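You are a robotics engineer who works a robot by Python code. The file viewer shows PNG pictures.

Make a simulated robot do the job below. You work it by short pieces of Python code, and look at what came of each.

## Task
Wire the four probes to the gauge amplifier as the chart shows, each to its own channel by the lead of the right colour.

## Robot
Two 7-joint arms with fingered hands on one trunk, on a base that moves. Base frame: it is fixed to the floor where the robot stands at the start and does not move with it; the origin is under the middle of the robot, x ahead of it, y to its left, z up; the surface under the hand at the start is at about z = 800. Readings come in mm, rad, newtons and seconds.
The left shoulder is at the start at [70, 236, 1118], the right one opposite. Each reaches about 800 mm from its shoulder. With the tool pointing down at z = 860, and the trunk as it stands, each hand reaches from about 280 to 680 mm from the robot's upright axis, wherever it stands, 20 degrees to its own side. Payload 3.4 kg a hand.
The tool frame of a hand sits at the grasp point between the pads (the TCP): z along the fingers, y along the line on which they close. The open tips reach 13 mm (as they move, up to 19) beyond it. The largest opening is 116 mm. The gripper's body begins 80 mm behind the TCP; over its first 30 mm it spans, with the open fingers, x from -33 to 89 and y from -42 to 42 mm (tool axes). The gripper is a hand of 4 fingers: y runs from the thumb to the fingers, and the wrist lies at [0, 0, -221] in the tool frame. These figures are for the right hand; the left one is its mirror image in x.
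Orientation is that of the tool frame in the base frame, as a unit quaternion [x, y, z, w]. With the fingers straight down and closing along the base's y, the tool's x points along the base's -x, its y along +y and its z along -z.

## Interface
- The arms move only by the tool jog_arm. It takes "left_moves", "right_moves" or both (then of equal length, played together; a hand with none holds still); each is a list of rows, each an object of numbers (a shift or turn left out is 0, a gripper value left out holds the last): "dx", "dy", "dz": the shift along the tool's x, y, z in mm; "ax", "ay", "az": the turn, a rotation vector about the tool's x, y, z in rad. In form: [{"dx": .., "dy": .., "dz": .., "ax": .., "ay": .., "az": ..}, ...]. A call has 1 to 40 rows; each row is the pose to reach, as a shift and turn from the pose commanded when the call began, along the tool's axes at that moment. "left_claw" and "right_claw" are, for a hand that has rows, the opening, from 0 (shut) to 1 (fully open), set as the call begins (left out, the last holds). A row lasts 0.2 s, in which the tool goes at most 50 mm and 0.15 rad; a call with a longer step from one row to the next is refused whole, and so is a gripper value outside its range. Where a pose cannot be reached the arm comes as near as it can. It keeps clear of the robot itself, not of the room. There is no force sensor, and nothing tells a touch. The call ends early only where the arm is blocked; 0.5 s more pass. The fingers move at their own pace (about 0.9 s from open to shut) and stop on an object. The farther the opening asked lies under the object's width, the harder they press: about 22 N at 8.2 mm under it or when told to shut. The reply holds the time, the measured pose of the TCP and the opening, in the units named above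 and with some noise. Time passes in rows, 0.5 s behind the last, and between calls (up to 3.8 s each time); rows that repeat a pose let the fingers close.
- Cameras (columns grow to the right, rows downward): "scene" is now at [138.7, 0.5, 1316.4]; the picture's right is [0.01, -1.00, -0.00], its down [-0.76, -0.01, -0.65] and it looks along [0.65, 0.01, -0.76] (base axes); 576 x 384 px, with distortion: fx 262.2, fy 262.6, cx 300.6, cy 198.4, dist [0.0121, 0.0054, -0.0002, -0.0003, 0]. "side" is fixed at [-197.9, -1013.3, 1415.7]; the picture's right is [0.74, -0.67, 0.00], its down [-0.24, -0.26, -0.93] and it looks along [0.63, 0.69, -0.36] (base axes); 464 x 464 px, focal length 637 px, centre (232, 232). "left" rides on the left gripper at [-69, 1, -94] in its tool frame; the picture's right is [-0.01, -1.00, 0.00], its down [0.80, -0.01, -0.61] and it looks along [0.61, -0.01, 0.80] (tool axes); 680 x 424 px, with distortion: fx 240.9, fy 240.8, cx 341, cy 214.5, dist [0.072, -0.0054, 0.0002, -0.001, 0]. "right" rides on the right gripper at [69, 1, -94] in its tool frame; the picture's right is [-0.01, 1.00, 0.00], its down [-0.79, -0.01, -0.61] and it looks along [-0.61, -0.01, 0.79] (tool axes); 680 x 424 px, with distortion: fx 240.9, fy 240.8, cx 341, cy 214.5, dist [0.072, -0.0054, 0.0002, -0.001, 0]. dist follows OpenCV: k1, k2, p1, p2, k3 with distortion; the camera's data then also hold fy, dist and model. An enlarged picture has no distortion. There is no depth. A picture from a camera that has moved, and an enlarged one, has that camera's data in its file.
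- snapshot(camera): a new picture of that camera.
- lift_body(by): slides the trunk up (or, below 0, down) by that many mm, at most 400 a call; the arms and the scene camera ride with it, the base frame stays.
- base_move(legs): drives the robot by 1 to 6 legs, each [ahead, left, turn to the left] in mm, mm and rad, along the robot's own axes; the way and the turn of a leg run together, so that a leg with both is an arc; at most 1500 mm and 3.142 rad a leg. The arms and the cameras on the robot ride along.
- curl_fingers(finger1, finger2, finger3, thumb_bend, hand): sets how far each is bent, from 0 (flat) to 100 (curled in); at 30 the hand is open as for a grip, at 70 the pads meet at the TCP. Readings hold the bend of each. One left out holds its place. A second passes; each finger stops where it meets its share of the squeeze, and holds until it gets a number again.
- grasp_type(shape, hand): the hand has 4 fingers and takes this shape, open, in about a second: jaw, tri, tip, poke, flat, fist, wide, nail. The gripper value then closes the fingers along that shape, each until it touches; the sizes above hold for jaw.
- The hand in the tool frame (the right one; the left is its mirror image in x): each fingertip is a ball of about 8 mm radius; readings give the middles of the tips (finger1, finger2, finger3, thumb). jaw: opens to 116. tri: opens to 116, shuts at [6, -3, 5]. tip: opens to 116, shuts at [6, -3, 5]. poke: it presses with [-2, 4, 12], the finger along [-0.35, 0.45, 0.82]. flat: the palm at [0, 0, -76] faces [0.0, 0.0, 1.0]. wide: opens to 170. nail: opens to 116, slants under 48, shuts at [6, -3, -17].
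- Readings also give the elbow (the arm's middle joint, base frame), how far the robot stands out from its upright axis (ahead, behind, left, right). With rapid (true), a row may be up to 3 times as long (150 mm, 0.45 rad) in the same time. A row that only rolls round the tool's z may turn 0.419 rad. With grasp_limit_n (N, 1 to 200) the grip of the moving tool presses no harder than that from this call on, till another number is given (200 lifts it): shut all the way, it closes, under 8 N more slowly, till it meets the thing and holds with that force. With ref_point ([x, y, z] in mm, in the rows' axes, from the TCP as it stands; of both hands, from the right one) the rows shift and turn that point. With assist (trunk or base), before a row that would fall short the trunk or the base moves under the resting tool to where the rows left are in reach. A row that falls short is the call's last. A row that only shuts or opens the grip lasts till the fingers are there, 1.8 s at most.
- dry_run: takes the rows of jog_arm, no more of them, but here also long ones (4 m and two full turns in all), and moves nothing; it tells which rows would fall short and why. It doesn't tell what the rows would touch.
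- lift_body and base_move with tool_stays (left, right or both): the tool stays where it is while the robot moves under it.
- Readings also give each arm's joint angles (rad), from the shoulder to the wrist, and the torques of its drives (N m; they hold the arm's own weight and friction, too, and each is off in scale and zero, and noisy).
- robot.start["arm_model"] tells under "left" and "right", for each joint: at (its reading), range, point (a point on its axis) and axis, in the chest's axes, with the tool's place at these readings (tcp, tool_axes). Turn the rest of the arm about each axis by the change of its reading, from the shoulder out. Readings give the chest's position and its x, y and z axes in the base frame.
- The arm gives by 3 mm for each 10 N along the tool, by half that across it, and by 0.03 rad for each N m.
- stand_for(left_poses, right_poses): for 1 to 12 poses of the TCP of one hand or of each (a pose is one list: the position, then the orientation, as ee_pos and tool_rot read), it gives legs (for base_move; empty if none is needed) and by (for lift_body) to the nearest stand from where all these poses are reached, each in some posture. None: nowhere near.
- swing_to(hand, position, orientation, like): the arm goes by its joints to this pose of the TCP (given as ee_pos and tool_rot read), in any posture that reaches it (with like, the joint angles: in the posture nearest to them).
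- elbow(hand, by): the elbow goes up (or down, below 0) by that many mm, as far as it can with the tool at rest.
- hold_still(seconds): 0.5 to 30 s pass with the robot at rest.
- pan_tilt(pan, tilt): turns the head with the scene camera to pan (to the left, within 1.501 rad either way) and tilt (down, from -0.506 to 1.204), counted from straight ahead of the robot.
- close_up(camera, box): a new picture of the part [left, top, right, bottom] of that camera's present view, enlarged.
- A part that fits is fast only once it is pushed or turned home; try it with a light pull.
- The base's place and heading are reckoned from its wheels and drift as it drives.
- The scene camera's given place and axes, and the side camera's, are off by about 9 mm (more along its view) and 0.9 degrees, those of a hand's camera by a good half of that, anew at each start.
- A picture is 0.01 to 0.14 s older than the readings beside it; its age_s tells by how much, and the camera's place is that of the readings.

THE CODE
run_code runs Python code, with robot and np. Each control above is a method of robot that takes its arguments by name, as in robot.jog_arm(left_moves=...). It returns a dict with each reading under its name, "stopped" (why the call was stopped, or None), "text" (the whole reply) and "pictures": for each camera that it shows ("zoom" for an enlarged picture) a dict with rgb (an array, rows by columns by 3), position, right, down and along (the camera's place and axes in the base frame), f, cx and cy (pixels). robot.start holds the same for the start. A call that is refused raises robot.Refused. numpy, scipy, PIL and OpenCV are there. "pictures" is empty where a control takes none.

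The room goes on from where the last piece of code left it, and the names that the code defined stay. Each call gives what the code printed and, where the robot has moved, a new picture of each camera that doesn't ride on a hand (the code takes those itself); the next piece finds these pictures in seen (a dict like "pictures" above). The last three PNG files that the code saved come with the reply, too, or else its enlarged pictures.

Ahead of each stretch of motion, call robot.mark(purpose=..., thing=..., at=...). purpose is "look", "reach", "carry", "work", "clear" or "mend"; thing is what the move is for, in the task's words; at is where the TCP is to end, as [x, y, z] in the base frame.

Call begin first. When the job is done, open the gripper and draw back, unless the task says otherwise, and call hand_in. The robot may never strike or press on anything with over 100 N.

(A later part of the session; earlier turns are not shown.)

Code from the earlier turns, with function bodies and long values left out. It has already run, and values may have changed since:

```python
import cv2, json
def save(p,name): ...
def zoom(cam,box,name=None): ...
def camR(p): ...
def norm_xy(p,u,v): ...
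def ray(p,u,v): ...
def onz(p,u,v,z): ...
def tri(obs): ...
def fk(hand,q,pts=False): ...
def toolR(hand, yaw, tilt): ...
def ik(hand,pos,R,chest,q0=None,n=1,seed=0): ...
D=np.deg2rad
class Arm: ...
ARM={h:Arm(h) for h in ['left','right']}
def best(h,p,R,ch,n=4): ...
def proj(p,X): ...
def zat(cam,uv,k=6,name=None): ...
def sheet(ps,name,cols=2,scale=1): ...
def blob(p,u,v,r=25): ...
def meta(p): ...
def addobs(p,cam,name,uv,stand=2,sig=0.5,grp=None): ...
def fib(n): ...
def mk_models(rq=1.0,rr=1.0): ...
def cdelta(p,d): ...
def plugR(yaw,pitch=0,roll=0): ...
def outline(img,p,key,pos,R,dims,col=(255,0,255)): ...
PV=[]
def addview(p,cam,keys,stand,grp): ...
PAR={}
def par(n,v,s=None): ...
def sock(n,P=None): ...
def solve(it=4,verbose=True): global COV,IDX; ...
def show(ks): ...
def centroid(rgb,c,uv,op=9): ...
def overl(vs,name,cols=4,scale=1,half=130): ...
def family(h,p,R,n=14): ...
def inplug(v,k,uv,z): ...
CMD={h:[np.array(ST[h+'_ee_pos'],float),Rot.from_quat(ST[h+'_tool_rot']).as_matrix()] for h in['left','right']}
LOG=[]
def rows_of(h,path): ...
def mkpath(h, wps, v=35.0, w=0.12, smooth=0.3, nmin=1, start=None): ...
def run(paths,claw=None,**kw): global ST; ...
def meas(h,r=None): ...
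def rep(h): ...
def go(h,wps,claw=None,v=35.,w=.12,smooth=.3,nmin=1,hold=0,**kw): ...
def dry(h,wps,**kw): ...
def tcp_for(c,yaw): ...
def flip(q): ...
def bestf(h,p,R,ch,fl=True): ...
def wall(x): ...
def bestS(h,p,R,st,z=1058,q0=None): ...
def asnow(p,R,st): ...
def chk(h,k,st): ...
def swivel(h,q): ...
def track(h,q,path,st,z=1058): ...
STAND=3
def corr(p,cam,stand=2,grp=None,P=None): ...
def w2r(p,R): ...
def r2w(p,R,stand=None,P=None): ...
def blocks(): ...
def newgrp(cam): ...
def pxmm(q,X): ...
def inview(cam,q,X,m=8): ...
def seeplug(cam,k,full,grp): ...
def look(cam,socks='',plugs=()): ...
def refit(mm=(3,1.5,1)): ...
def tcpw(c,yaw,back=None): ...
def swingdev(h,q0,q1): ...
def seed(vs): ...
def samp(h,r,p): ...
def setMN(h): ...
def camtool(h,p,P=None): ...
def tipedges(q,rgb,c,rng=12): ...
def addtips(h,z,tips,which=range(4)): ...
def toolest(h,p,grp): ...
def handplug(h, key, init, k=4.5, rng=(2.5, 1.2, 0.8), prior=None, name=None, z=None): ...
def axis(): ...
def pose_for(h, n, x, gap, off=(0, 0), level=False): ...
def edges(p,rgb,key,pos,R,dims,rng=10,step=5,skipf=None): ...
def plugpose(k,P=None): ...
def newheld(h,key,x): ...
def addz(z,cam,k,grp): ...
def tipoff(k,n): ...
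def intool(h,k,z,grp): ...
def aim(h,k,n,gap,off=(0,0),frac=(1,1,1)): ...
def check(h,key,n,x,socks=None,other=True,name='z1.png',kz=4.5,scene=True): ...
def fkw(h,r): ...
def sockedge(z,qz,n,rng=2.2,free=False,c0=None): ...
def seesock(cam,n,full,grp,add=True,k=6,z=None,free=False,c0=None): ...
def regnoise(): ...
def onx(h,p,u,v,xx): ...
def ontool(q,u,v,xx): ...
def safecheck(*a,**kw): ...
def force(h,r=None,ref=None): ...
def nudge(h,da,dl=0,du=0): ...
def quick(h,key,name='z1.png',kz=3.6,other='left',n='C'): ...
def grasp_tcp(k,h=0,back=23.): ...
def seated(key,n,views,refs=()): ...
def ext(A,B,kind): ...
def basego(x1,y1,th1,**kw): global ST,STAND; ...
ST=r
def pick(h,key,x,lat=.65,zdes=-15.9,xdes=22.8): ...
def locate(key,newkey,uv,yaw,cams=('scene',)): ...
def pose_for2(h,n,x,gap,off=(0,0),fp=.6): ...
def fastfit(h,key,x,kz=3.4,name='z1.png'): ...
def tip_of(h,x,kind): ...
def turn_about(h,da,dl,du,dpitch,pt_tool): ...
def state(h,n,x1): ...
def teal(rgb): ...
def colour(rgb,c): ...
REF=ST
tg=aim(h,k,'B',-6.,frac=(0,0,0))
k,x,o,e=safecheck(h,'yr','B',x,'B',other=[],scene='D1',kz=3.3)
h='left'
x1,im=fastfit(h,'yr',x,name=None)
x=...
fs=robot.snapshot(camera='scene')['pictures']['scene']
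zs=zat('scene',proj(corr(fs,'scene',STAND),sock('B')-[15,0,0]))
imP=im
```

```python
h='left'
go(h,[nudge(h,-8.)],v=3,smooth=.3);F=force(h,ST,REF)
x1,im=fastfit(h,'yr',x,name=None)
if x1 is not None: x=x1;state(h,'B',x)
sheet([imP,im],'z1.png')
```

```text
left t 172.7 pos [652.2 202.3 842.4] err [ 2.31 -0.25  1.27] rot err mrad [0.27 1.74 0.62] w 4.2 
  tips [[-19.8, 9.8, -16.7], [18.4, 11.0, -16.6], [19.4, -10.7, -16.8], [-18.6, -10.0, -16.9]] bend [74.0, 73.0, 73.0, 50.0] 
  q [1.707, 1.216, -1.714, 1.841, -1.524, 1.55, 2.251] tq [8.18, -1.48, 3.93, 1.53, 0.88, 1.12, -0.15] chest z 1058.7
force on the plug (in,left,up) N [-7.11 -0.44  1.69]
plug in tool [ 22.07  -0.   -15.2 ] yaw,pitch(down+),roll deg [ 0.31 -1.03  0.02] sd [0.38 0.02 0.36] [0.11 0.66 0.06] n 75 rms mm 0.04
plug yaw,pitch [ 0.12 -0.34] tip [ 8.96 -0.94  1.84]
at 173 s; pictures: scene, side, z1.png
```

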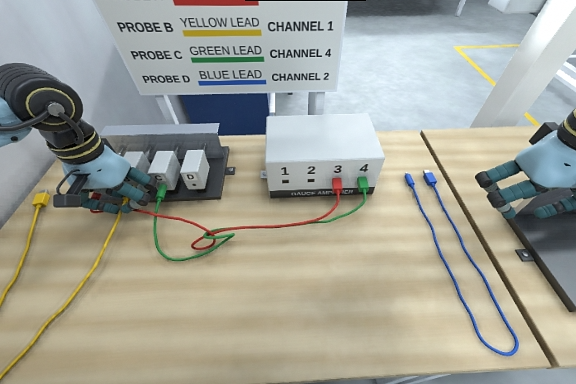

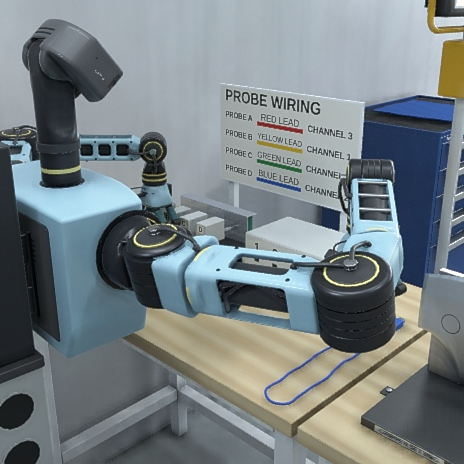

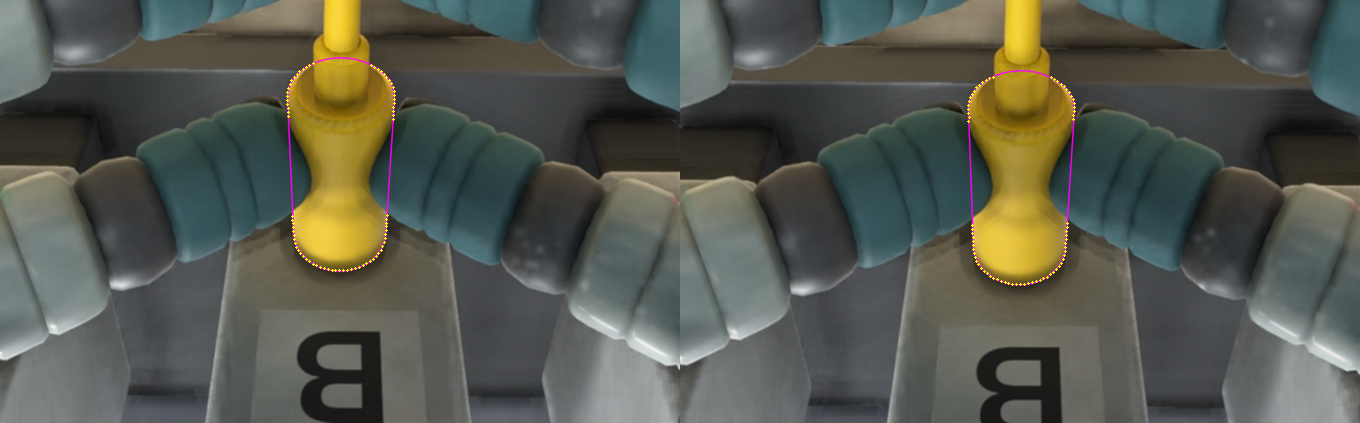

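```python
print('yq old',PAR['Pyq'],plugpose('yq')[0])
fs=robot.snapshot(camera='scene')['pictures']['scene'];q=corr(fs,'scene',STAND)
uv=proj(q,plugpose('yq')[0]);print(uv)
zs=zat('scene',uv,5);im=zs['rgb'].copy();outline(im,corr(zs,'scene',STAND),'yq',*plugpose('yq'),PAR['dims']);save({'rgb':im},'z1.png')
```

```text
yq old [694.61 417.22   0.32] [694.61 417.22 807.69]
[ 41.21 199.92]
at 173 s; pictures: z1.png
```

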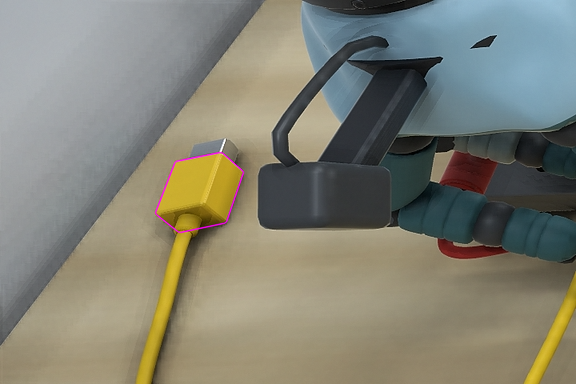

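```python
T,R_,P,A=ARM['left'].fk(ST['left_joint angles']);C=np.array(ST['chest axes']).T;c0=np.array(ST['chest position'])
Pw=P@C.T+c0;Aw=A@C.T;print(Pw,Aw,C@T+c0)
wr=meas('left')[0]+[0,0,221]
zs=zat('scene',[70,125],2.8);qz=corr(zs,'scene',STAND);im=zs['rgb'].copy()
for s in range(-70,71,10):
    u=proj(qz,wr+Aw[5]*s);cv2.circle(im,tuple(int(a) for a in u),2,(255,0,0) if s else (0,255,0),-1)
zd=zat('side',proj(corr(seen['side'],'side',STAND),wr),6);qd=corr(zd,'side',STAND);im2=zd['rgb'].copy()
for s in range(-70,71,10):
    u=proj(qd,wr+Aw[5]*s);cv2.circle(im2,tuple(int(a) for a in u),2,(255,0,0) if s else (0,255,0),-1)
sheet([im,im2],'z1.png')
```

```text
[[ 267.3    45.06 1058.71]
 [ 267.74  111.96 1058.71]
 [ 296.49  188.65 1062.62]
 [ 390.37  357.74 1071.13]
 [ 485.8   323.85 1069.53]
 [ 652.83  202.77 1063.79]
 [ 652.32  202.77 1008.79]] [[-0.01 -1.    0.  ]
 [-0.13  0.    0.99]
 [-0.35 -0.94 -0.05]
 [ 0.    0.05 -1.  ]
 [-0.81  0.59  0.03]
 [ 0.59  0.81 -0.01]
 [ 0.01  0.    1.  ]] [650.86 202.7  842.39]
at 173 s; pictures: z1.png
```

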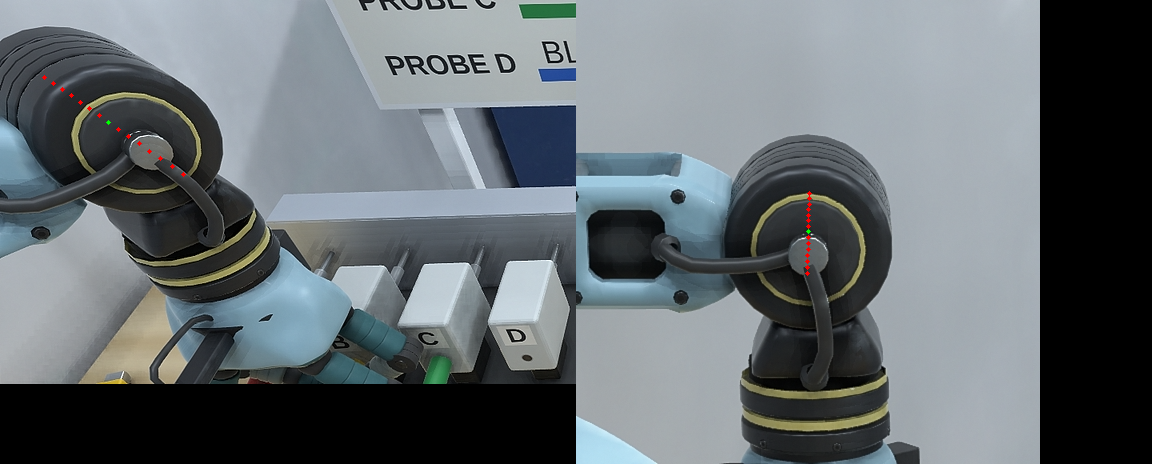

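```python
h='left'
p1,R1=nudge(h,2.3)
robot.mark(purpose='clear',thing='round plug of the yellow lead, seated in probe B',at=[float(a) for a in p1+[-14,0,54]])
path=[(p1,R1)]*3+mkpath(h,[(p1+[-1,0,24],R1),(p1+[-14,0,54],R1)],v=14,smooth=.5,start=(p1,R1))
r=run({h:path},{h:.26})
f=robot.snapshot(camera=h)['pictures'][h];save(f,'z1.png')
```

```text
left t 175.1 pos [639.4 203.  894.1] err [ 1.21  0.32 -1.03] rot err mrad [0.27 1.74 0.62] w 30.0 
  tips [[-19.0, 23.3, -17.5], [18.9, 22.6, -16.9], [19.9, -23.4, -17.3], [-19.3, -23.0, -17.3]] bend [63.0, 63.0, 63.0, 48.0] 
  q [1.785, 1.246, -1.637, 1.881, -1.457, 1.688, 2.269] tq [9.4, -3.07, 5.17, -0.01, 0.19, 0.17, -0.07] chest z 1057.6
at 175 s; pictures: scene, side, z1.png
```

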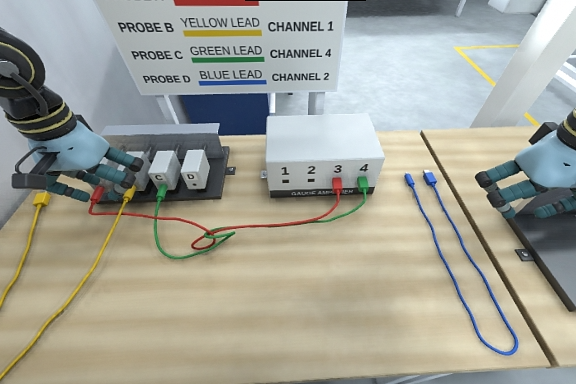

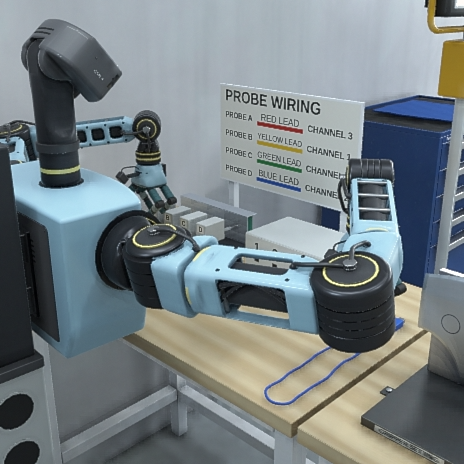

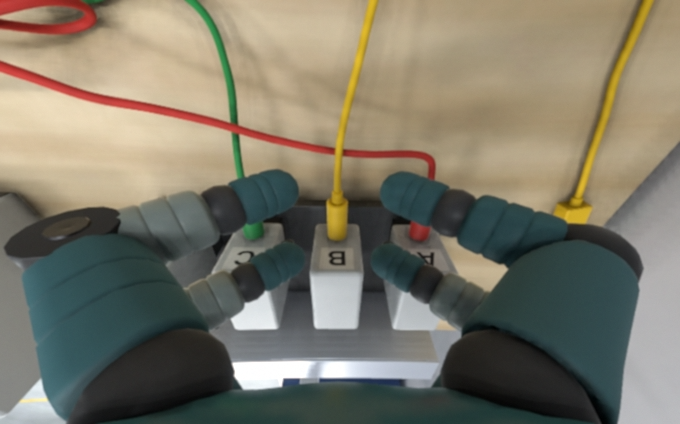

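```python
h='left'
g,yw=grasp_tcp('yq');Rg=toolR(h,yw,0);lat=np.array([-np.sin(yw),np.cos(yw),0])
g[2]=PAR['zt'][0]+17.5
gh,Rh=w2r(g+[0,0,30]-2.5*lat,Rg)
robot.mark(purpose='reach',thing='flat plug of the yellow lead',at=[float(a) for a in w2r(g,Rg)[0]])
r=robot.grasp_type(shape='jaw',hand='left');ST=r;LOG.append(r);print(r['left_fingertips'],r['left_gripper_width'])
r=go(h,[([638,290,895],toolR(h,D(8),0)),([648,360,882],toolR(h,D(14),0)),(gh+[-5,-8,14],Rh),(gh,Rh)],claw=.235,v=30,smooth=.6)
print(r['left_elbow'],wall(r['left_elbow'][0]))
f,i,v=look(h,'',['yq']);g_=v[0]['grp'];refit((3,1.5,1));pe,Re=toolest(h,f,g_)
x,z,im=handplug(h,'yq',np.r_[Re.T@(plugpose('yq')[0]-pe),0,0,0],k=4,prior=[3,3,3,.05,.005,.001])
sheet([f['rgb'],im],'z1.png')
```

```text
[[-18.1, 64.9, 5.4], [19.7, 64.6, 5.1], [19.0, -64.3, 5.3], [-19.0, -64.4, 5.2]] 114.1
left t 178.6 pos [672.6 409.3 848. ] err [-1.1   2.42 -0.31] rot err mrad [-3.95 -0.63  1.61] w 27.4 
  tips [[-18.5, 22.2, 5.6], [18.8, 21.6, 5.3], [19.1, -22.2, 4.7], [-19.1, -20.0, 5.5]] bend [61.0, 61.0, 60.0, 61.0] 
  q [1.751, 1.293, -1.758, 1.246, -1.517, 1.571, 1.843] tq [8.4, -2.41, 4.55, 0.33, 0.02, 0.08, -0.09] chest z 1055.9
[367.4, 366.3, 1072.5] 457.9418
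chi 0.12024643750825158 5202
chi 0.11961743785365335 5202
chi 0.1196028960894173 5202
plug in tool [22.66  0.13 39.85] yaw,pitch(down+),roll deg [-0.18  1.    0.  ] sd [0.14 0.02 0.22] [0.1  0.62 0.06] n 133 rms mm 0.07
at 179 s; pictures: scene, side, z1.png
```

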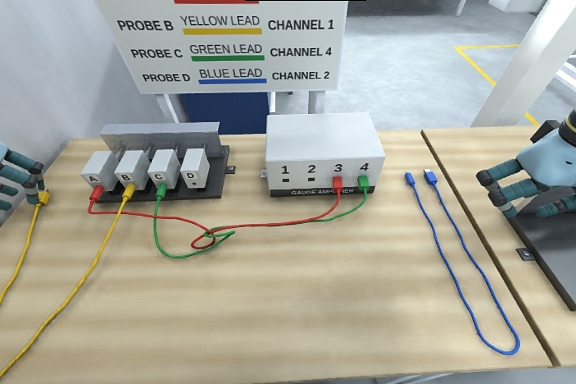

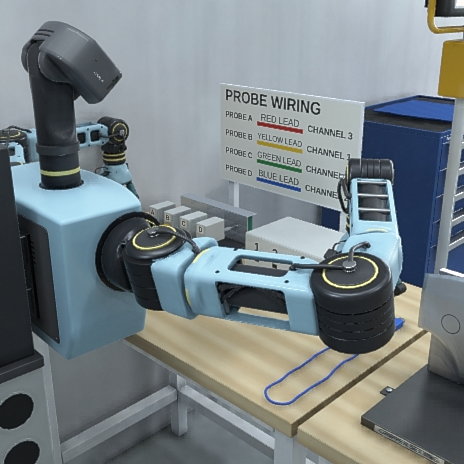

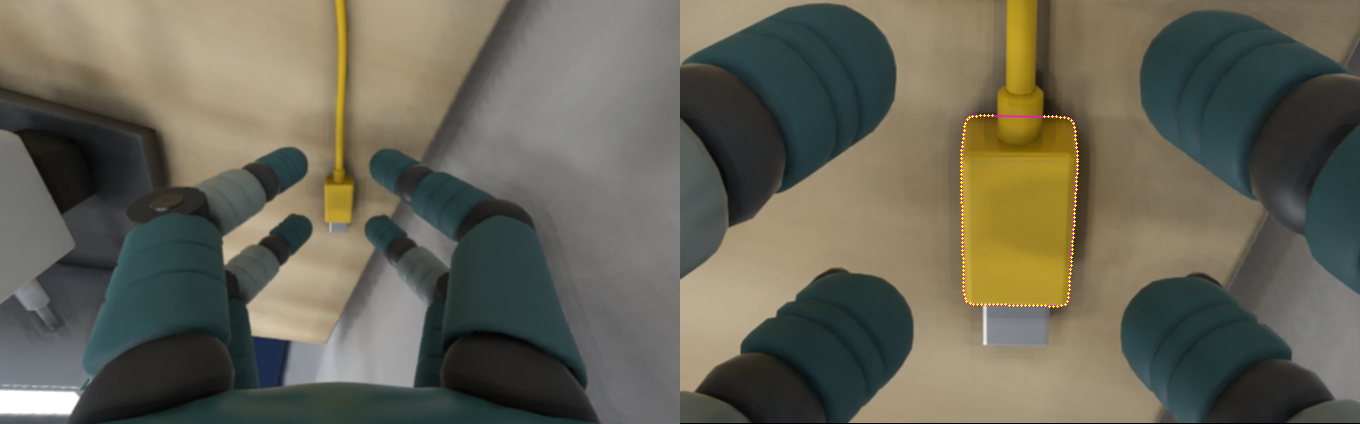

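```python
h='left';p,R=CMD[h]
tgt=p+R@np.array([x[0]-22.8,x[1]*.8+.3,x[2]-6.9])
r=go(h,[(tgt+[0,0,16],R),(tgt,R)],v=12,smooth=.9)
x,z,im0=handplug(h,'yq',[22.8,0,6.9,0,0,0],k=3.5,prior=[3,3,3,.05,.01,.01]);im1=im0
if abs(x[1])<3.5 and x[2]<9 and not r['stopped']:
    r=run({h:[tuple(CMD[h])]},{h:.03})
    x,z,im1=handplug(h,'yq',x,k=3.5,prior=[3,3,3,.1,.03,.05])
sheet([im0,im1],'z1.png')
```

```text
left t 179.8 pos [673.3 407.3 815.9] err [-0.4   0.85  0.54] rot err mrad [-2.29  1.66  1.61] w 27.3 
  tips [[-18.5, 22.2, 5.6], [18.8, 21.6, 5.3], [19.1, -22.2, 4.7], [-19.1, -20.0, 5.5]] bend [61.0, 61.0, 60.0, 61.0] 
  q [1.682, 1.292, -1.775, 1.248, -1.51, 1.489, 1.847] tq [8.98, -2.23, 4.49, -0.22, 0.08, 0.07, -0.08] chest z 1055.9
plug in tool [22.76 -0.38  7.41] yaw,pitch(down+),roll deg [-0.15  1.08 -0.08] sd [0.13 0.03 0.16] [0.11 0.39 0.27] n 135 rms mm 0.05
left t 181.2 pos [673.3 407.5 815.4] err [-0.4   1.05  0.04] rot err mrad [-2.29  1.66  1.61] w 9.8 
  tips [[-18.2, 6.1, 1.9], [19.5, 14.3, 3.9], [19.3, -13.2, 5.2], [-18.9, -6.1, 1.4]] bend [72.0, 66.0, 66.0, 68.0] 
  q [1.681, 1.292, -1.775, 1.248, -1.51, 1.487, 1.845] tq [8.83, -1.68, 4.41, -0.09, -0.01, 0.1, -0.09] chest z 1055.9
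plug in tool [22.64  0.64  6.59] yaw,pitch(down+),roll deg [-0.13  2.   -0.18] sd [0.21 0.03 0.25] [0.18 0.52 0.45] n 91 rms mm 0.06
at 181 s; pictures: scene, side, z1.png
```

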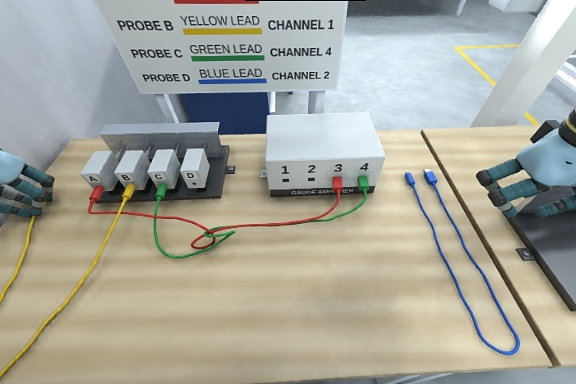

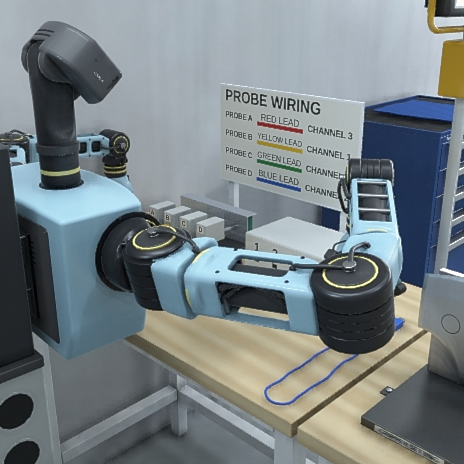

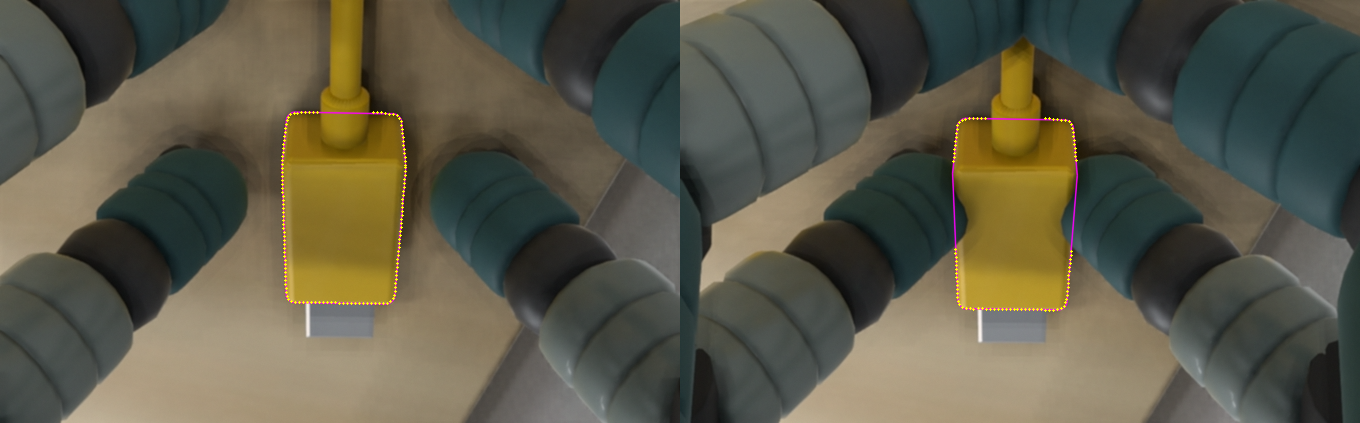

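```python
h='left';p0,R0_=CMD[h]
xa=np.array([22.7,.5,7.,0,0,0.])
pe,Re=w2r(*pose_for(h,'1',xa,12.,off=(0,.5)));print(pe)
path=[(p0,R0_)]*1+[(p0+[0,0,5],R0_),(p0+[-1,-1,13],R0_),(p0+[-4,-4,22],R0_)]
path+=mkpath(h,[([650,385,870],toolR(h,D(17),0)),([622,335,898],toolR(h,D(13),0)),([608,250,908],toolR(h,D(9),0)),([606,60,908],toolR(h,D(4),0)),([616,-50,895],Re),(pe+[-12,10,10],Re),(pe,Re)],v=34,smooth=.45,start=path[-1])
print(len(path));dry(h,path);dry(h,[(pe+[28,1.6,0],Re)])
```

```text
[644.52 -98.82 863.17]
25
every row is in reach
left fingertips at the last pose, as now bent (base frame): [[626.0, -105.0, 861.0], [665.0, -111.0, 859.0], [663.0, -83.0, 858.0], [626.0, -93.0, 861.0]]
every row is in reach
left fingertips at the last pose, as now bent (base frame): [[654.0, -103.0, 861.0], [693.0, -109.0, 859.0], [691.0, -81.0, 858.0], [654.0, -91.0, 861.0]]
at 181 s; pictures: scene, side
```

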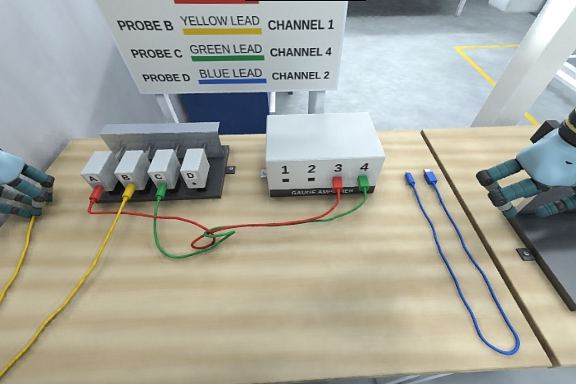

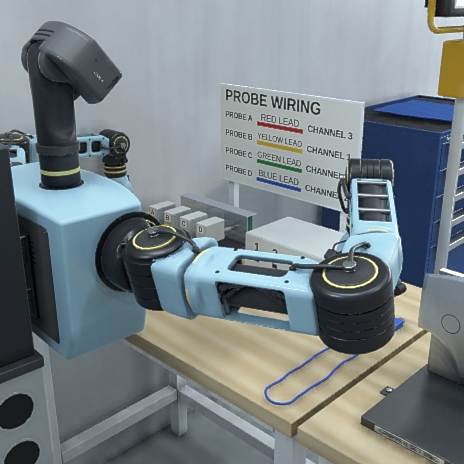

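```python
robot.mark(purpose='carry',thing='flat plug of the yellow lead, to channel 1',at=[float(a) for a in pe])
r=run({h:path})
k,x,o,e=safecheck(h,'yq','1',xa,'12',other=[],scene='D',kz=3.5)
```

```text
left t 186.9 pos [ 644.7 -100.3  863.2] err [ 0.18 -1.48  0.03] rot err mrad [5.99 0.17 2.86] w 7.2 
  tips [[-18.2, 6.1, 1.9], [18.9, 15.7, 5.5], [19.3, -13.2, 5.2], [-18.7, -6.8, 3.5]] bend [72.0, 65.0, 66.0, 69.0] 
  q [1.745, 0.37, -1.681, 1.658, -1.415, 1.515, 2.911] tq [12.23, 0.2, 4.95, -0.44, 0.04, 0.07, -0.04] chest z 1056.1
  left 1 off (left,up) [-0.47  0.38] size [-0.05 -0.04] inl 1.00 OK
  left 2 off (left,up) [0.33 1.82] size [0.02 0.01] inl 0.07 rejected
plug in tool [22.93  0.83  7.59] yaw,pitch(down+),roll deg [-0.19  3.83 -0.18] sd [0.22 0.03 0.27] [0.19 0.51 0.46] n 91 rms mm 0.07
  scene D off (left,up) [ 0.08 -0.05] size [ 0.   -0.03] inl 0.93 OK
chi 0.1193234454138374 5272
chi 0.11942140774277794 5272
tip gap,left,up [11.02 -0.42 -2.37] +- [0.63 0.19 0.46] yaw,pitch(down+),roll [-0.04  3.63  0.14] +- [0.31 0.83 0.69]
in tool [22.96  0.82  7.65] [-0.17  3.63 -0.19] tool-cmd [ 0.8  -0.14 -0.46] [5.83 0.3  1.99]
at 187 s; pictures: scene, side, z1.png
```

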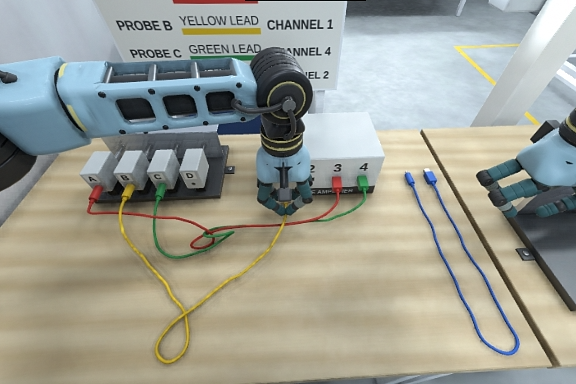

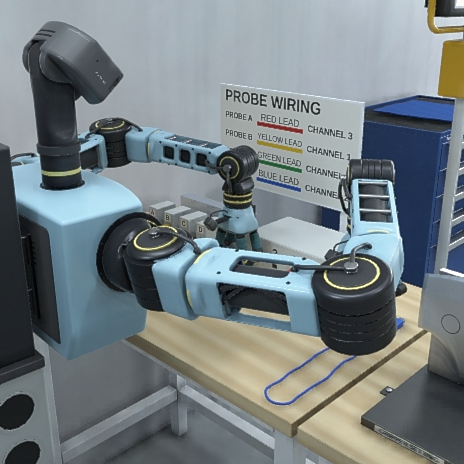

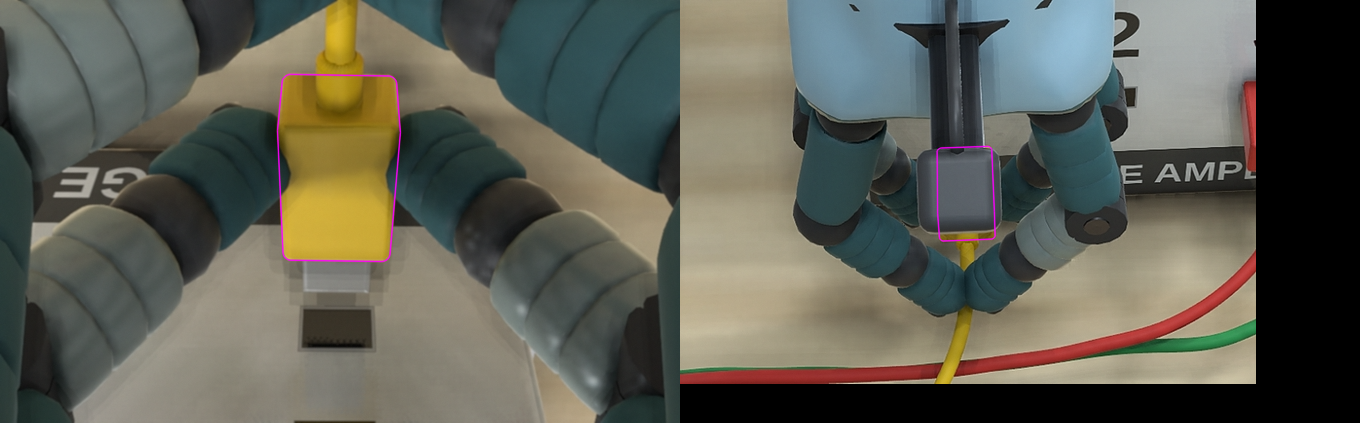

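```python
h='left'
tg=aim(h,k,'1',2.5,frac=(1,.85,.5))
robot.mark(purpose='work',thing='flat plug of the yellow lead into channel 1',at=[float(a) for a in nudge(h,23)[0]])
go(h,[tg],v=5,w=.03,smooth=.5)
k,x,o,e=safecheck(h,'yq','1',x,'1',other=[],scene='D',kz=3.5);REF=ST
```

```text
left t 188.8 pos [652.6 -96.3 862.4] err [ 0.06  1.66 -0.35] rot err mrad [-2.4   1.79  2.11] w 6.0 
  tips [[-19.4, 5.7, 3.8], [18.9, 15.7, 5.5], [19.3, -13.2, 5.2], [-18.7, -6.8, 3.5]] bend [71.0, 65.0, 66.0, 69.0] 
  q [1.754, 0.386, -1.689, 1.684, -1.461, 1.489, 2.922] tq [12.35, -0.05, 4.71, -0.47, 0.08, 0.1, -0.14] chest z 1056.1
  left 1 off (left,up) [-1.14 -0.3 ] size [-0.02  0.01] inl 0.61 OK
plug in tool [22.98  0.91  7.88] yaw,pitch(down+),roll deg [-0.04  1.62  0.1 ] sd [0.22 0.03 0.27] [0.18 0.55 0.44] n 93 rms mm 0.06
  scene D off (left,up) [-0.04 -0.01] size [ 0.02 -0.1 ] inl 0.93 OK
chi 0.1186532750173529 5344
chi 0.11853352896988106 5345
tip gap,left,up [3.09 1.45 0.87] +- [0.63 0.17 0.49] yaw,pitch(down+),roll [-0.04 -1.32 -0.  ] +- [0.28 0.9  0.64]
in tool [22.99  0.9   7.89] [-0.06  1.63  0.06] tool-cmd [ 0.13  1.42 -0.17] [ 0.05  2.3  -0.31]
at 189 s; pictures: scene, side, z1.png
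```

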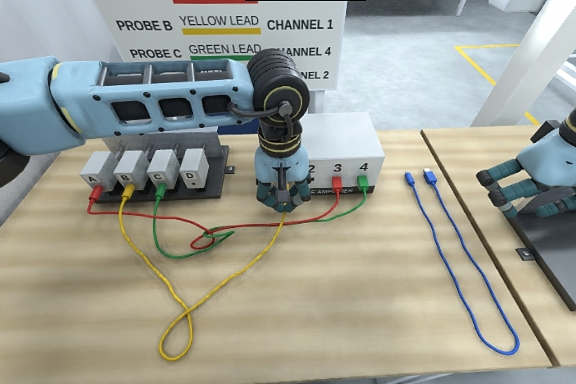

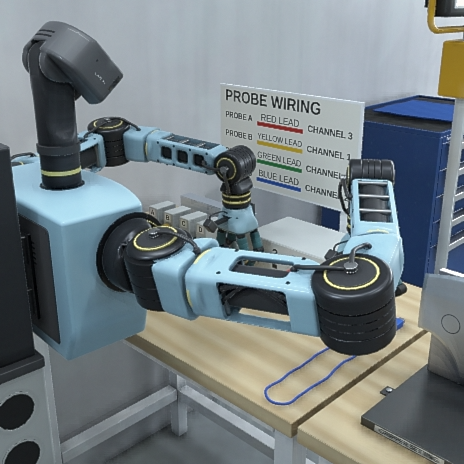

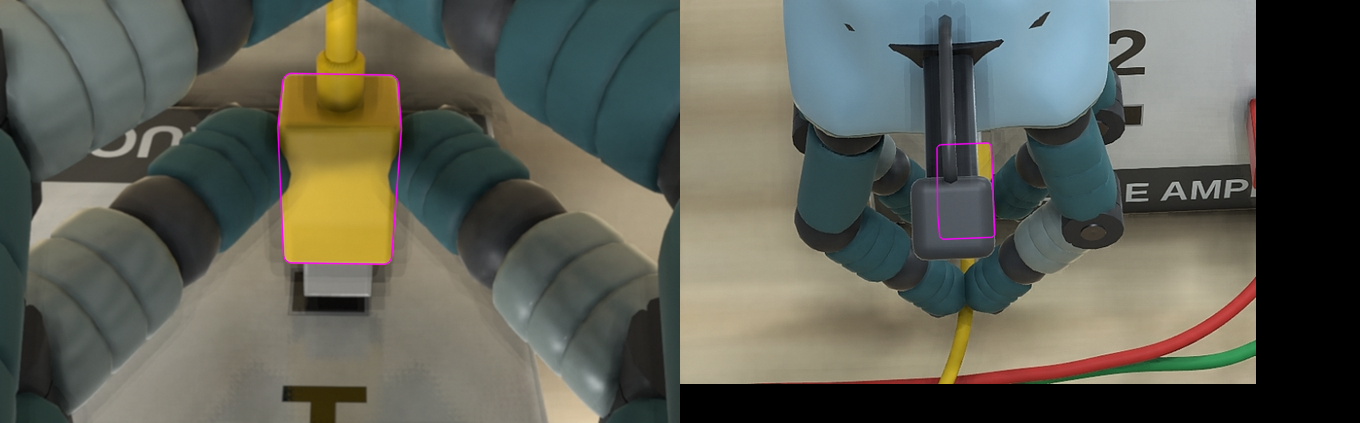

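```python
h='left'
tg=aim(h,k,'1',1.2,off=(.5,.2),frac=(0,.5,0))
go(h,[tg],v=1.5,w=.03,smooth=.3)
k,x,o,e=safecheck(h,'yq','1',x,'1',other=[],scene='D',kz=3.5);F=force(h,ST,REF)
```

```text
left t 189.5 pos [654.5 -98.6 863. ] err [-0.06  0.2   0.33] rot err mrad [1.98 0.36 2.21] w 6.1 
  tips [[-19.4, 5.7, 3.8], [18.9, 15.7, 5.5], [19.3, -13.2, 5.2], [-18.7, -6.8, 3.5]] bend [71.0, 65.0, 66.0, 69.0] 
  q [1.751, 0.377, -1.688, 1.663, -1.452, 1.496, 2.909] tq [12.4, -0.61, 5.11, -1.02, 0.07, 0.15, -0.13] chest z 1056.1
  left 1 off (left,up) [ 0.46 -0.07] size [0.02 0.44] inl 0.77 OK
plug in tool [22.89  0.87  7.8 ] yaw,pitch(down+),roll deg [ 0.02  1.86 -0.03] sd [0.21 0.03 0.26] [0.17 0.53 0.41] n 94 rms mm 0.06
  scene D off (left,up) [-0.04 -0.02] size [ 0.01 -0.05] inl 0.95 OK
chi 0.11751865621302116 5415
chi 0.11751512179373787 5416
tip gap,left,up [2.14 0.68 1.64] +- [0.64 0.17 0.5 ] yaw,pitch(down+),roll [-0.03 -0.51  0.03] +- [0.28 0.88 0.63]
in tool [22.83  0.87  7.74] [ 0.03  1.95 -0.04] tool-cmd [-0.69  1.55  1.12] [ 2.53 -0.6  -1.82]
force on the plug (in,left,up) N [-0.1   0.17  0.87]
at 190 s; pictures: scene, side, z1.png
```

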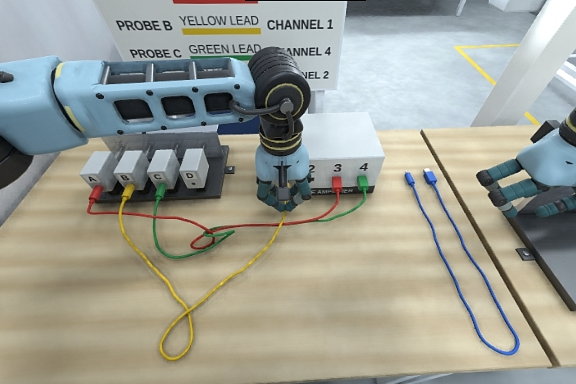

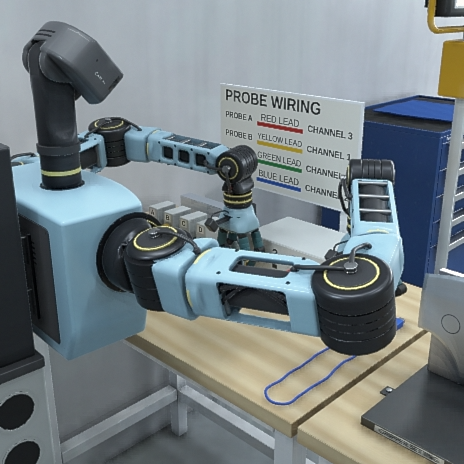

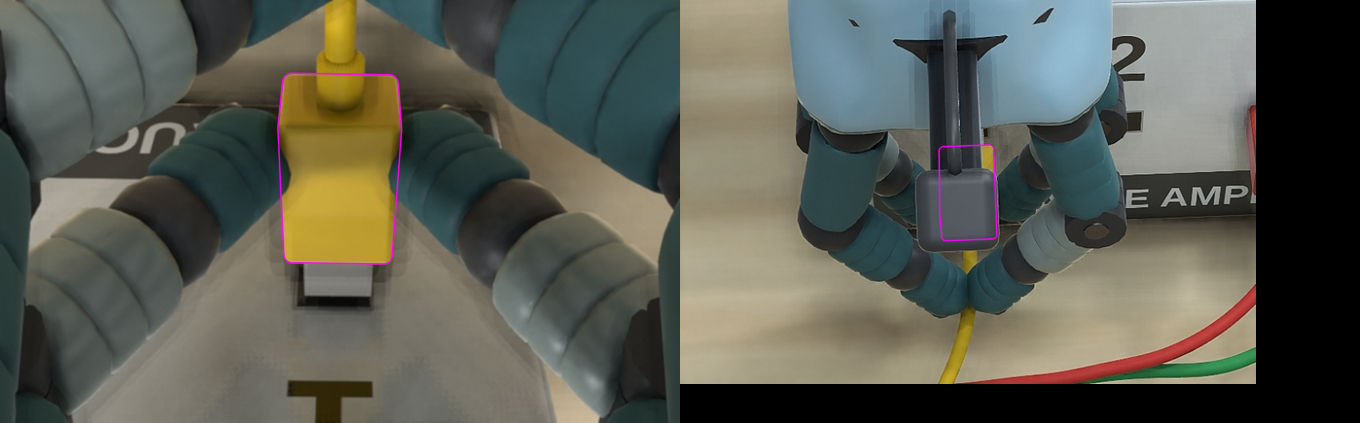

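```python
fo=robot.snapshot(camera='side')['pictures']['side'];zd=zat('side',proj(corr(fo,'side',STAND),sock('1')-[10,0,0]),6)
fr=robot.snapshot(camera='right')['pictures']['right'];print(proj(corr(fr,'right',STAND),sock('1')))
fl=robot.snapshot(camera='left')['pictures']['left'];zl=zat('left',proj(camtool('left',fl),x[:3]+toolR('left',0,0).T@[26,0,0]),6)
sheet([zd['rgb'],fr['rgb'],zl['rgb']],'z1.png',cols=2)
```

```text
[755.03 283.83]
at 190 s; pictures: z1.png
```

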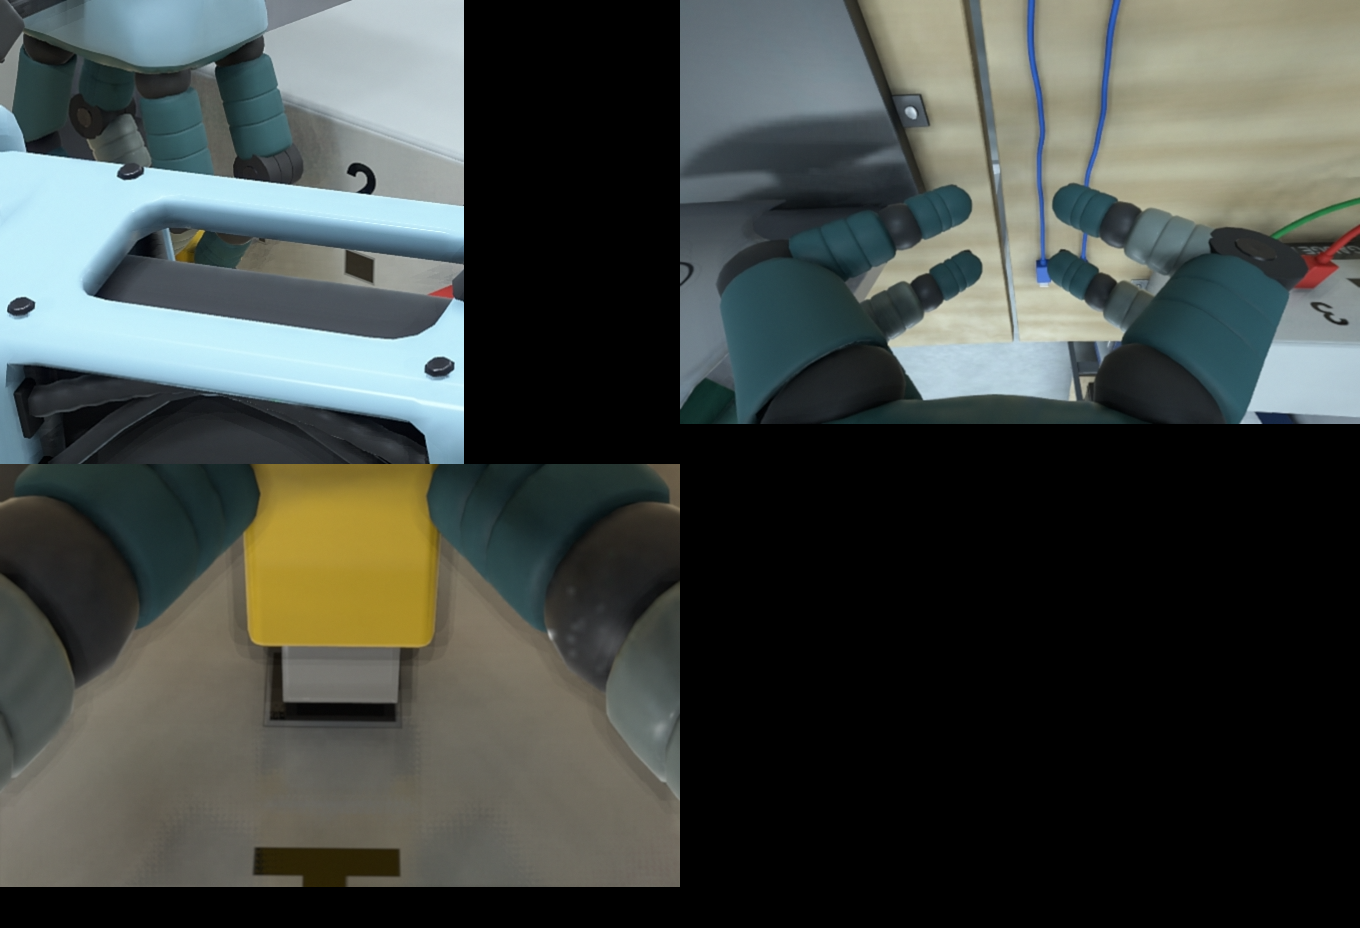

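```python
h='left'
go(h,[nudge(h,.6,-.7,-1.1),nudge(h,7.,-.7,-1.1)],v=1.5,smooth=.2);F=force(h,ST,REF)
k,x,o,e=safecheck(h,'yq','1',x,'1',other=[],scene='D',kz=3.5)
```

```text
left t 191.0 pos [660.2 -98.2 861.9] err [-1.38  0.9   0.33] rot err mrad [2.02 0.36 0.21] w 6.1 
  tips [[-19.2, 6.3, 2.0], [18.9, 15.7, 5.5], [19.3, -13.2, 5.2], [-19.5, -5.8, 2.9]] bend [71.0, 65.0, 66.0, 75.0] 
  q [1.745, 0.368, -1.689, 1.634, -1.454, 1.494, 2.889] tq [12.94, 1.34, 4.58, -2.46, -1.16, -0.11, -0.08] chest z 1054.9
force on the plug (in,left,up) N [ 5.66  0.48 -0.75]
  left 1 off (left,up) [-0.84  0.6 ] size [ 0.03 -0.  ] inl 0.59 OK
plug in tool [22.36  0.95  7.24] yaw,pitch(down+),roll deg [-0.44 -0.01 -0.08] sd [0.2  0.03 0.25] [0.17 0.57 0.41] n 95 rms mm 0.04
  scene D off (left,up) [ 0.05 -0.06] size [-0.   -0.04] inl 0.97 OK
chi 0.11721507254034062 5486
chi 0.11740529909437122 5486
tip gap,left,up [-3.36  0.04 -0.21] +- [0.65 0.18 0.53] yaw,pitch(down+),roll [-0.6  -2.76 -0.11] +- [0.3  1.03 0.67]
in tool [22.55  0.96  7.48] [-0.48 -0.47 -0.16] tool-cmd [-1.85  1.91 -0.87] [ 1.67  2.36 -2.83]
at 191 s; pictures: scene, side, z1.png
```

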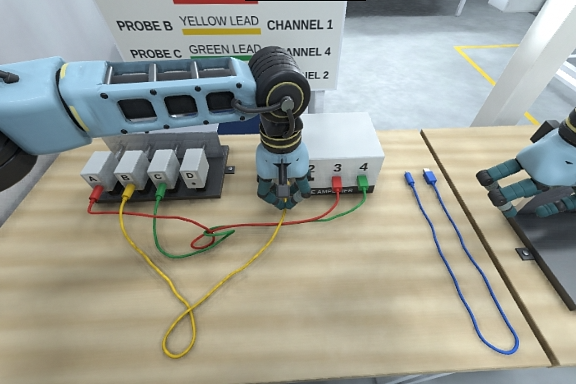

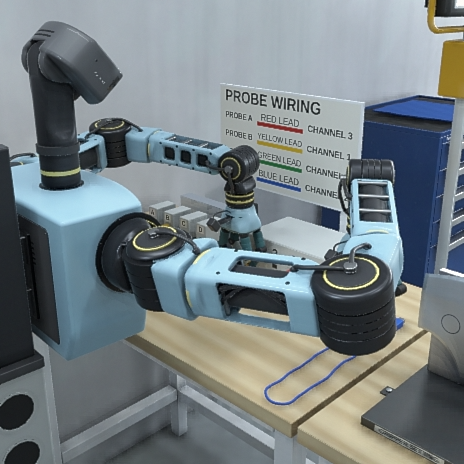

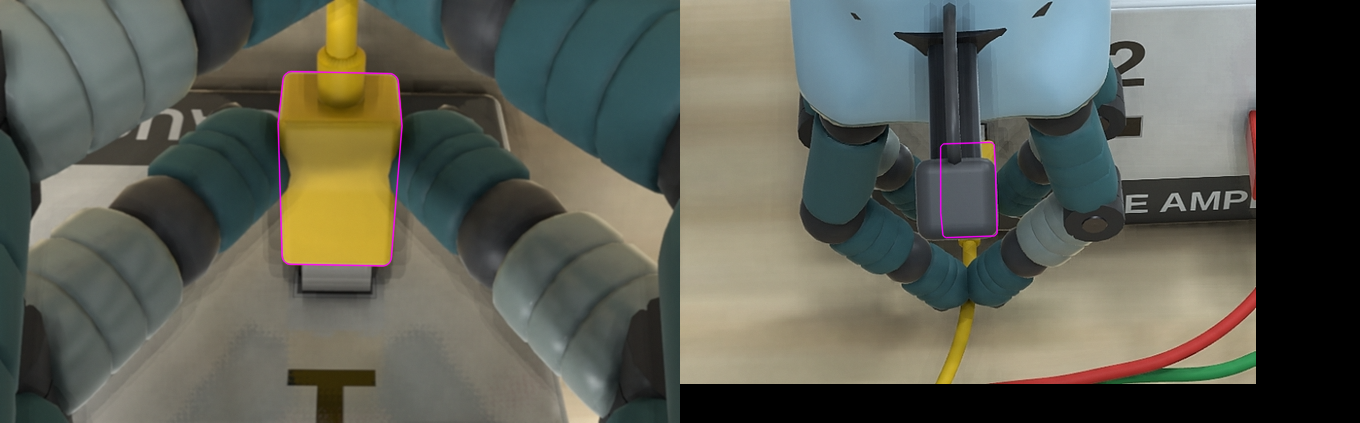

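```python
h='left'
go(h,[nudge(h,3,0,.9),nudge(h,12.,0,1.)],v=2,smooth=.2);F=force(h,ST,REF)
x1,im=fastfit(h,'yq',x,name=None)
if x1 is not None: x=x1;state(h,'1',x)
fs=robot.snapshot(camera='scene')['pictures']['scene'];zs=zat('scene',proj(corr(fs,'scene',STAND),sock('1')-[15,0,0]))
sheet([im,zs['rgb']],'z1.png');imP=im
```

```text
left t 193.0 pos [670.7 -98.8 862.3] err [-2.86 -0.39 -0.27] rot err mrad [1.96 2.36 0.21] w 5.4 
  tips [[-18.8, 5.9, 2.8], [19.5, 13.1, 5.7], [19.2, -12.8, 4.4], [-19.4, -7.3, 3.3]] bend [71.0, 66.0, 67.0, 69.0] 
  q [1.742, 0.353, -1.688, 1.578, -1.45, 1.499, 2.848] tq [14.73, 1.58, 5.12, -3.48, -1.96, -0.52, -0.11] chest z 1054.9
force on the plug (in,left,up) N [ 9.26 -0.02  0.93]
plug in tool [18.97  1.04  7.38] yaw,pitch(down+),roll deg [-0.48  3.27  0.05] sd [0.24 0.03 0.36] [0.16 1.04 0.43] n 71 rms mm 0.09
plug yaw,pitch [-0.43  0.97] tip [10.77 -1.51 -0.47]
at 193 s; pictures: scene, side, z1.png
```

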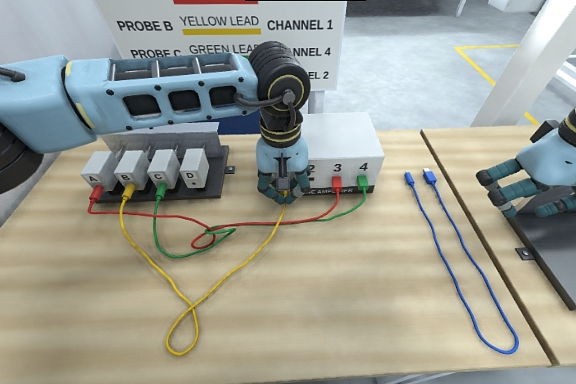

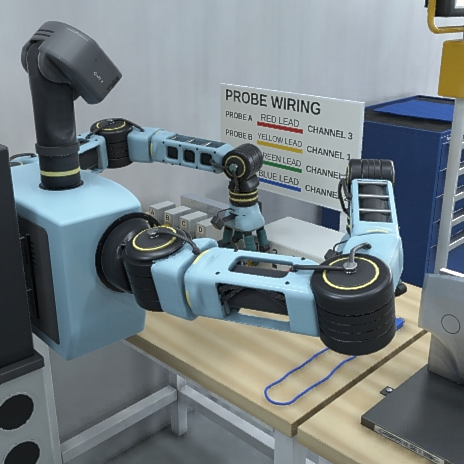

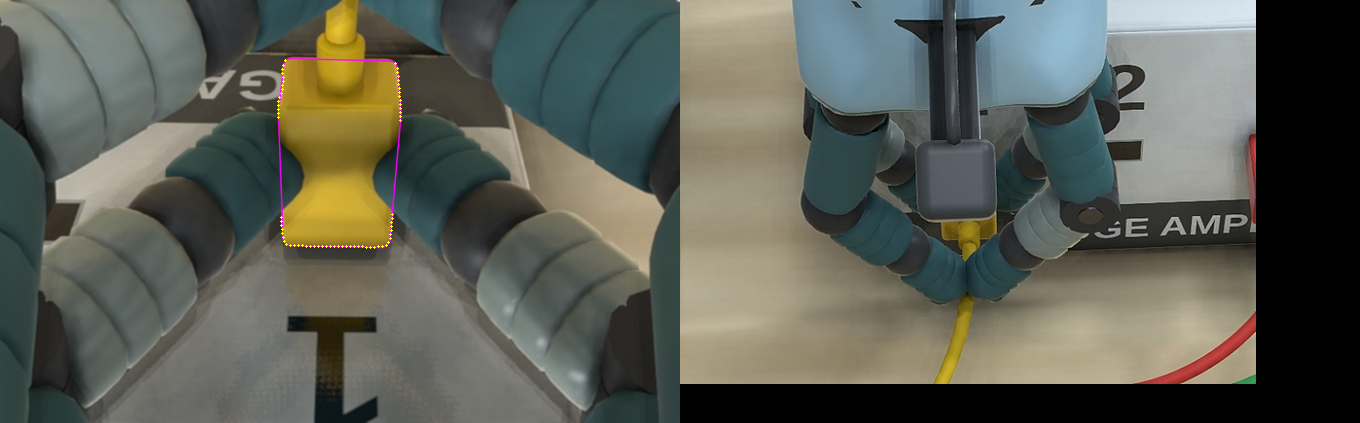

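```python
def ray(q,uv):
    d=np.array(q['along'])+np.array(q['right'])*(uv[0]-q['cx'])/q['f']+np.array(q['down'])*(uv[1]-q['cy'])/q['f'];return np.array(q['position']),d
a,l,y=axis()
def onface(q,uv,n):
    o_,d=ray(q,uv);t=((sock(n)-o_)@a)/(d@a);P_=o_+t*d-sock(n);return np.array([P_@l,P_[2]])
vs=[v for v in PV if v['cam']=='left' and v['keys'][0].startswith('yq')][-4:]
for v in vs:
    q=corr(v['p'],v['cam'],v['stand'],v['grp']);g=v['rgb'].astype(float).sum(2);col=g[:,295:310].mean(1);d=np.diff(col);r0=340+np.argmin(d[340:422])+.5
    print(v['keys'],r0,onface(q,(335,r0),'1'))
f=robot.snapshot(camera='left')['pictures']['left'];z=zat('left',proj(camtool('left',f),x[:3]+toolR('left',0,0).T@[12,0,0]),3.5)
x1,_,im=handplug('left','yq',x,z=z,prior=[3,3,3,.1,.02,.05],name='z1.png')
g=z['rgb'].astype(float).sum(2);col=g[:,292:310].mean(1);d=np.diff(col);r0=270+np.argmin(d[270:400])+.5;print(r0)
qt=camtool('left',z);o_,d=ray(qt,(335,r0));pm,Rm=r2w(*meas('left'));dw=Rm@d;ow=Rm@(o_-x1[:3])
for hl in (16,17,18,19,20): 
    t=(hl-ow[2])/dw[2];print(hl,'face ahead of plug centre',(ow+t*dw)@a)
```

```text
['yq27'] 420.5 [-0.21 19.29]
['yq28'] 385.5 [ 1.46 19.27]
['yq29'] 380.5 [ 0.56 19.9 ]
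['yq30'] 368.5 [ 0.25 18.24]
plug in tool [18.84  1.03  7.46] yaw,pitch(down+),roll deg [-0.47  1.97 -0.01] sd [0.2  0.03 0.26] [0.14 0.53 0.34] n 88 rms mm 0.07
322.5
16 face ahead of plug centre 20.62186422466666
17 face ahead of plug centre 19.274368205473333
18 face ahead of plug centre 17.92687218628001
19 face ahead of plug centre 16.579376167086686
20 face ahead of plug centre 15.231880147893348
at 193 s; pictures: z1.png
```

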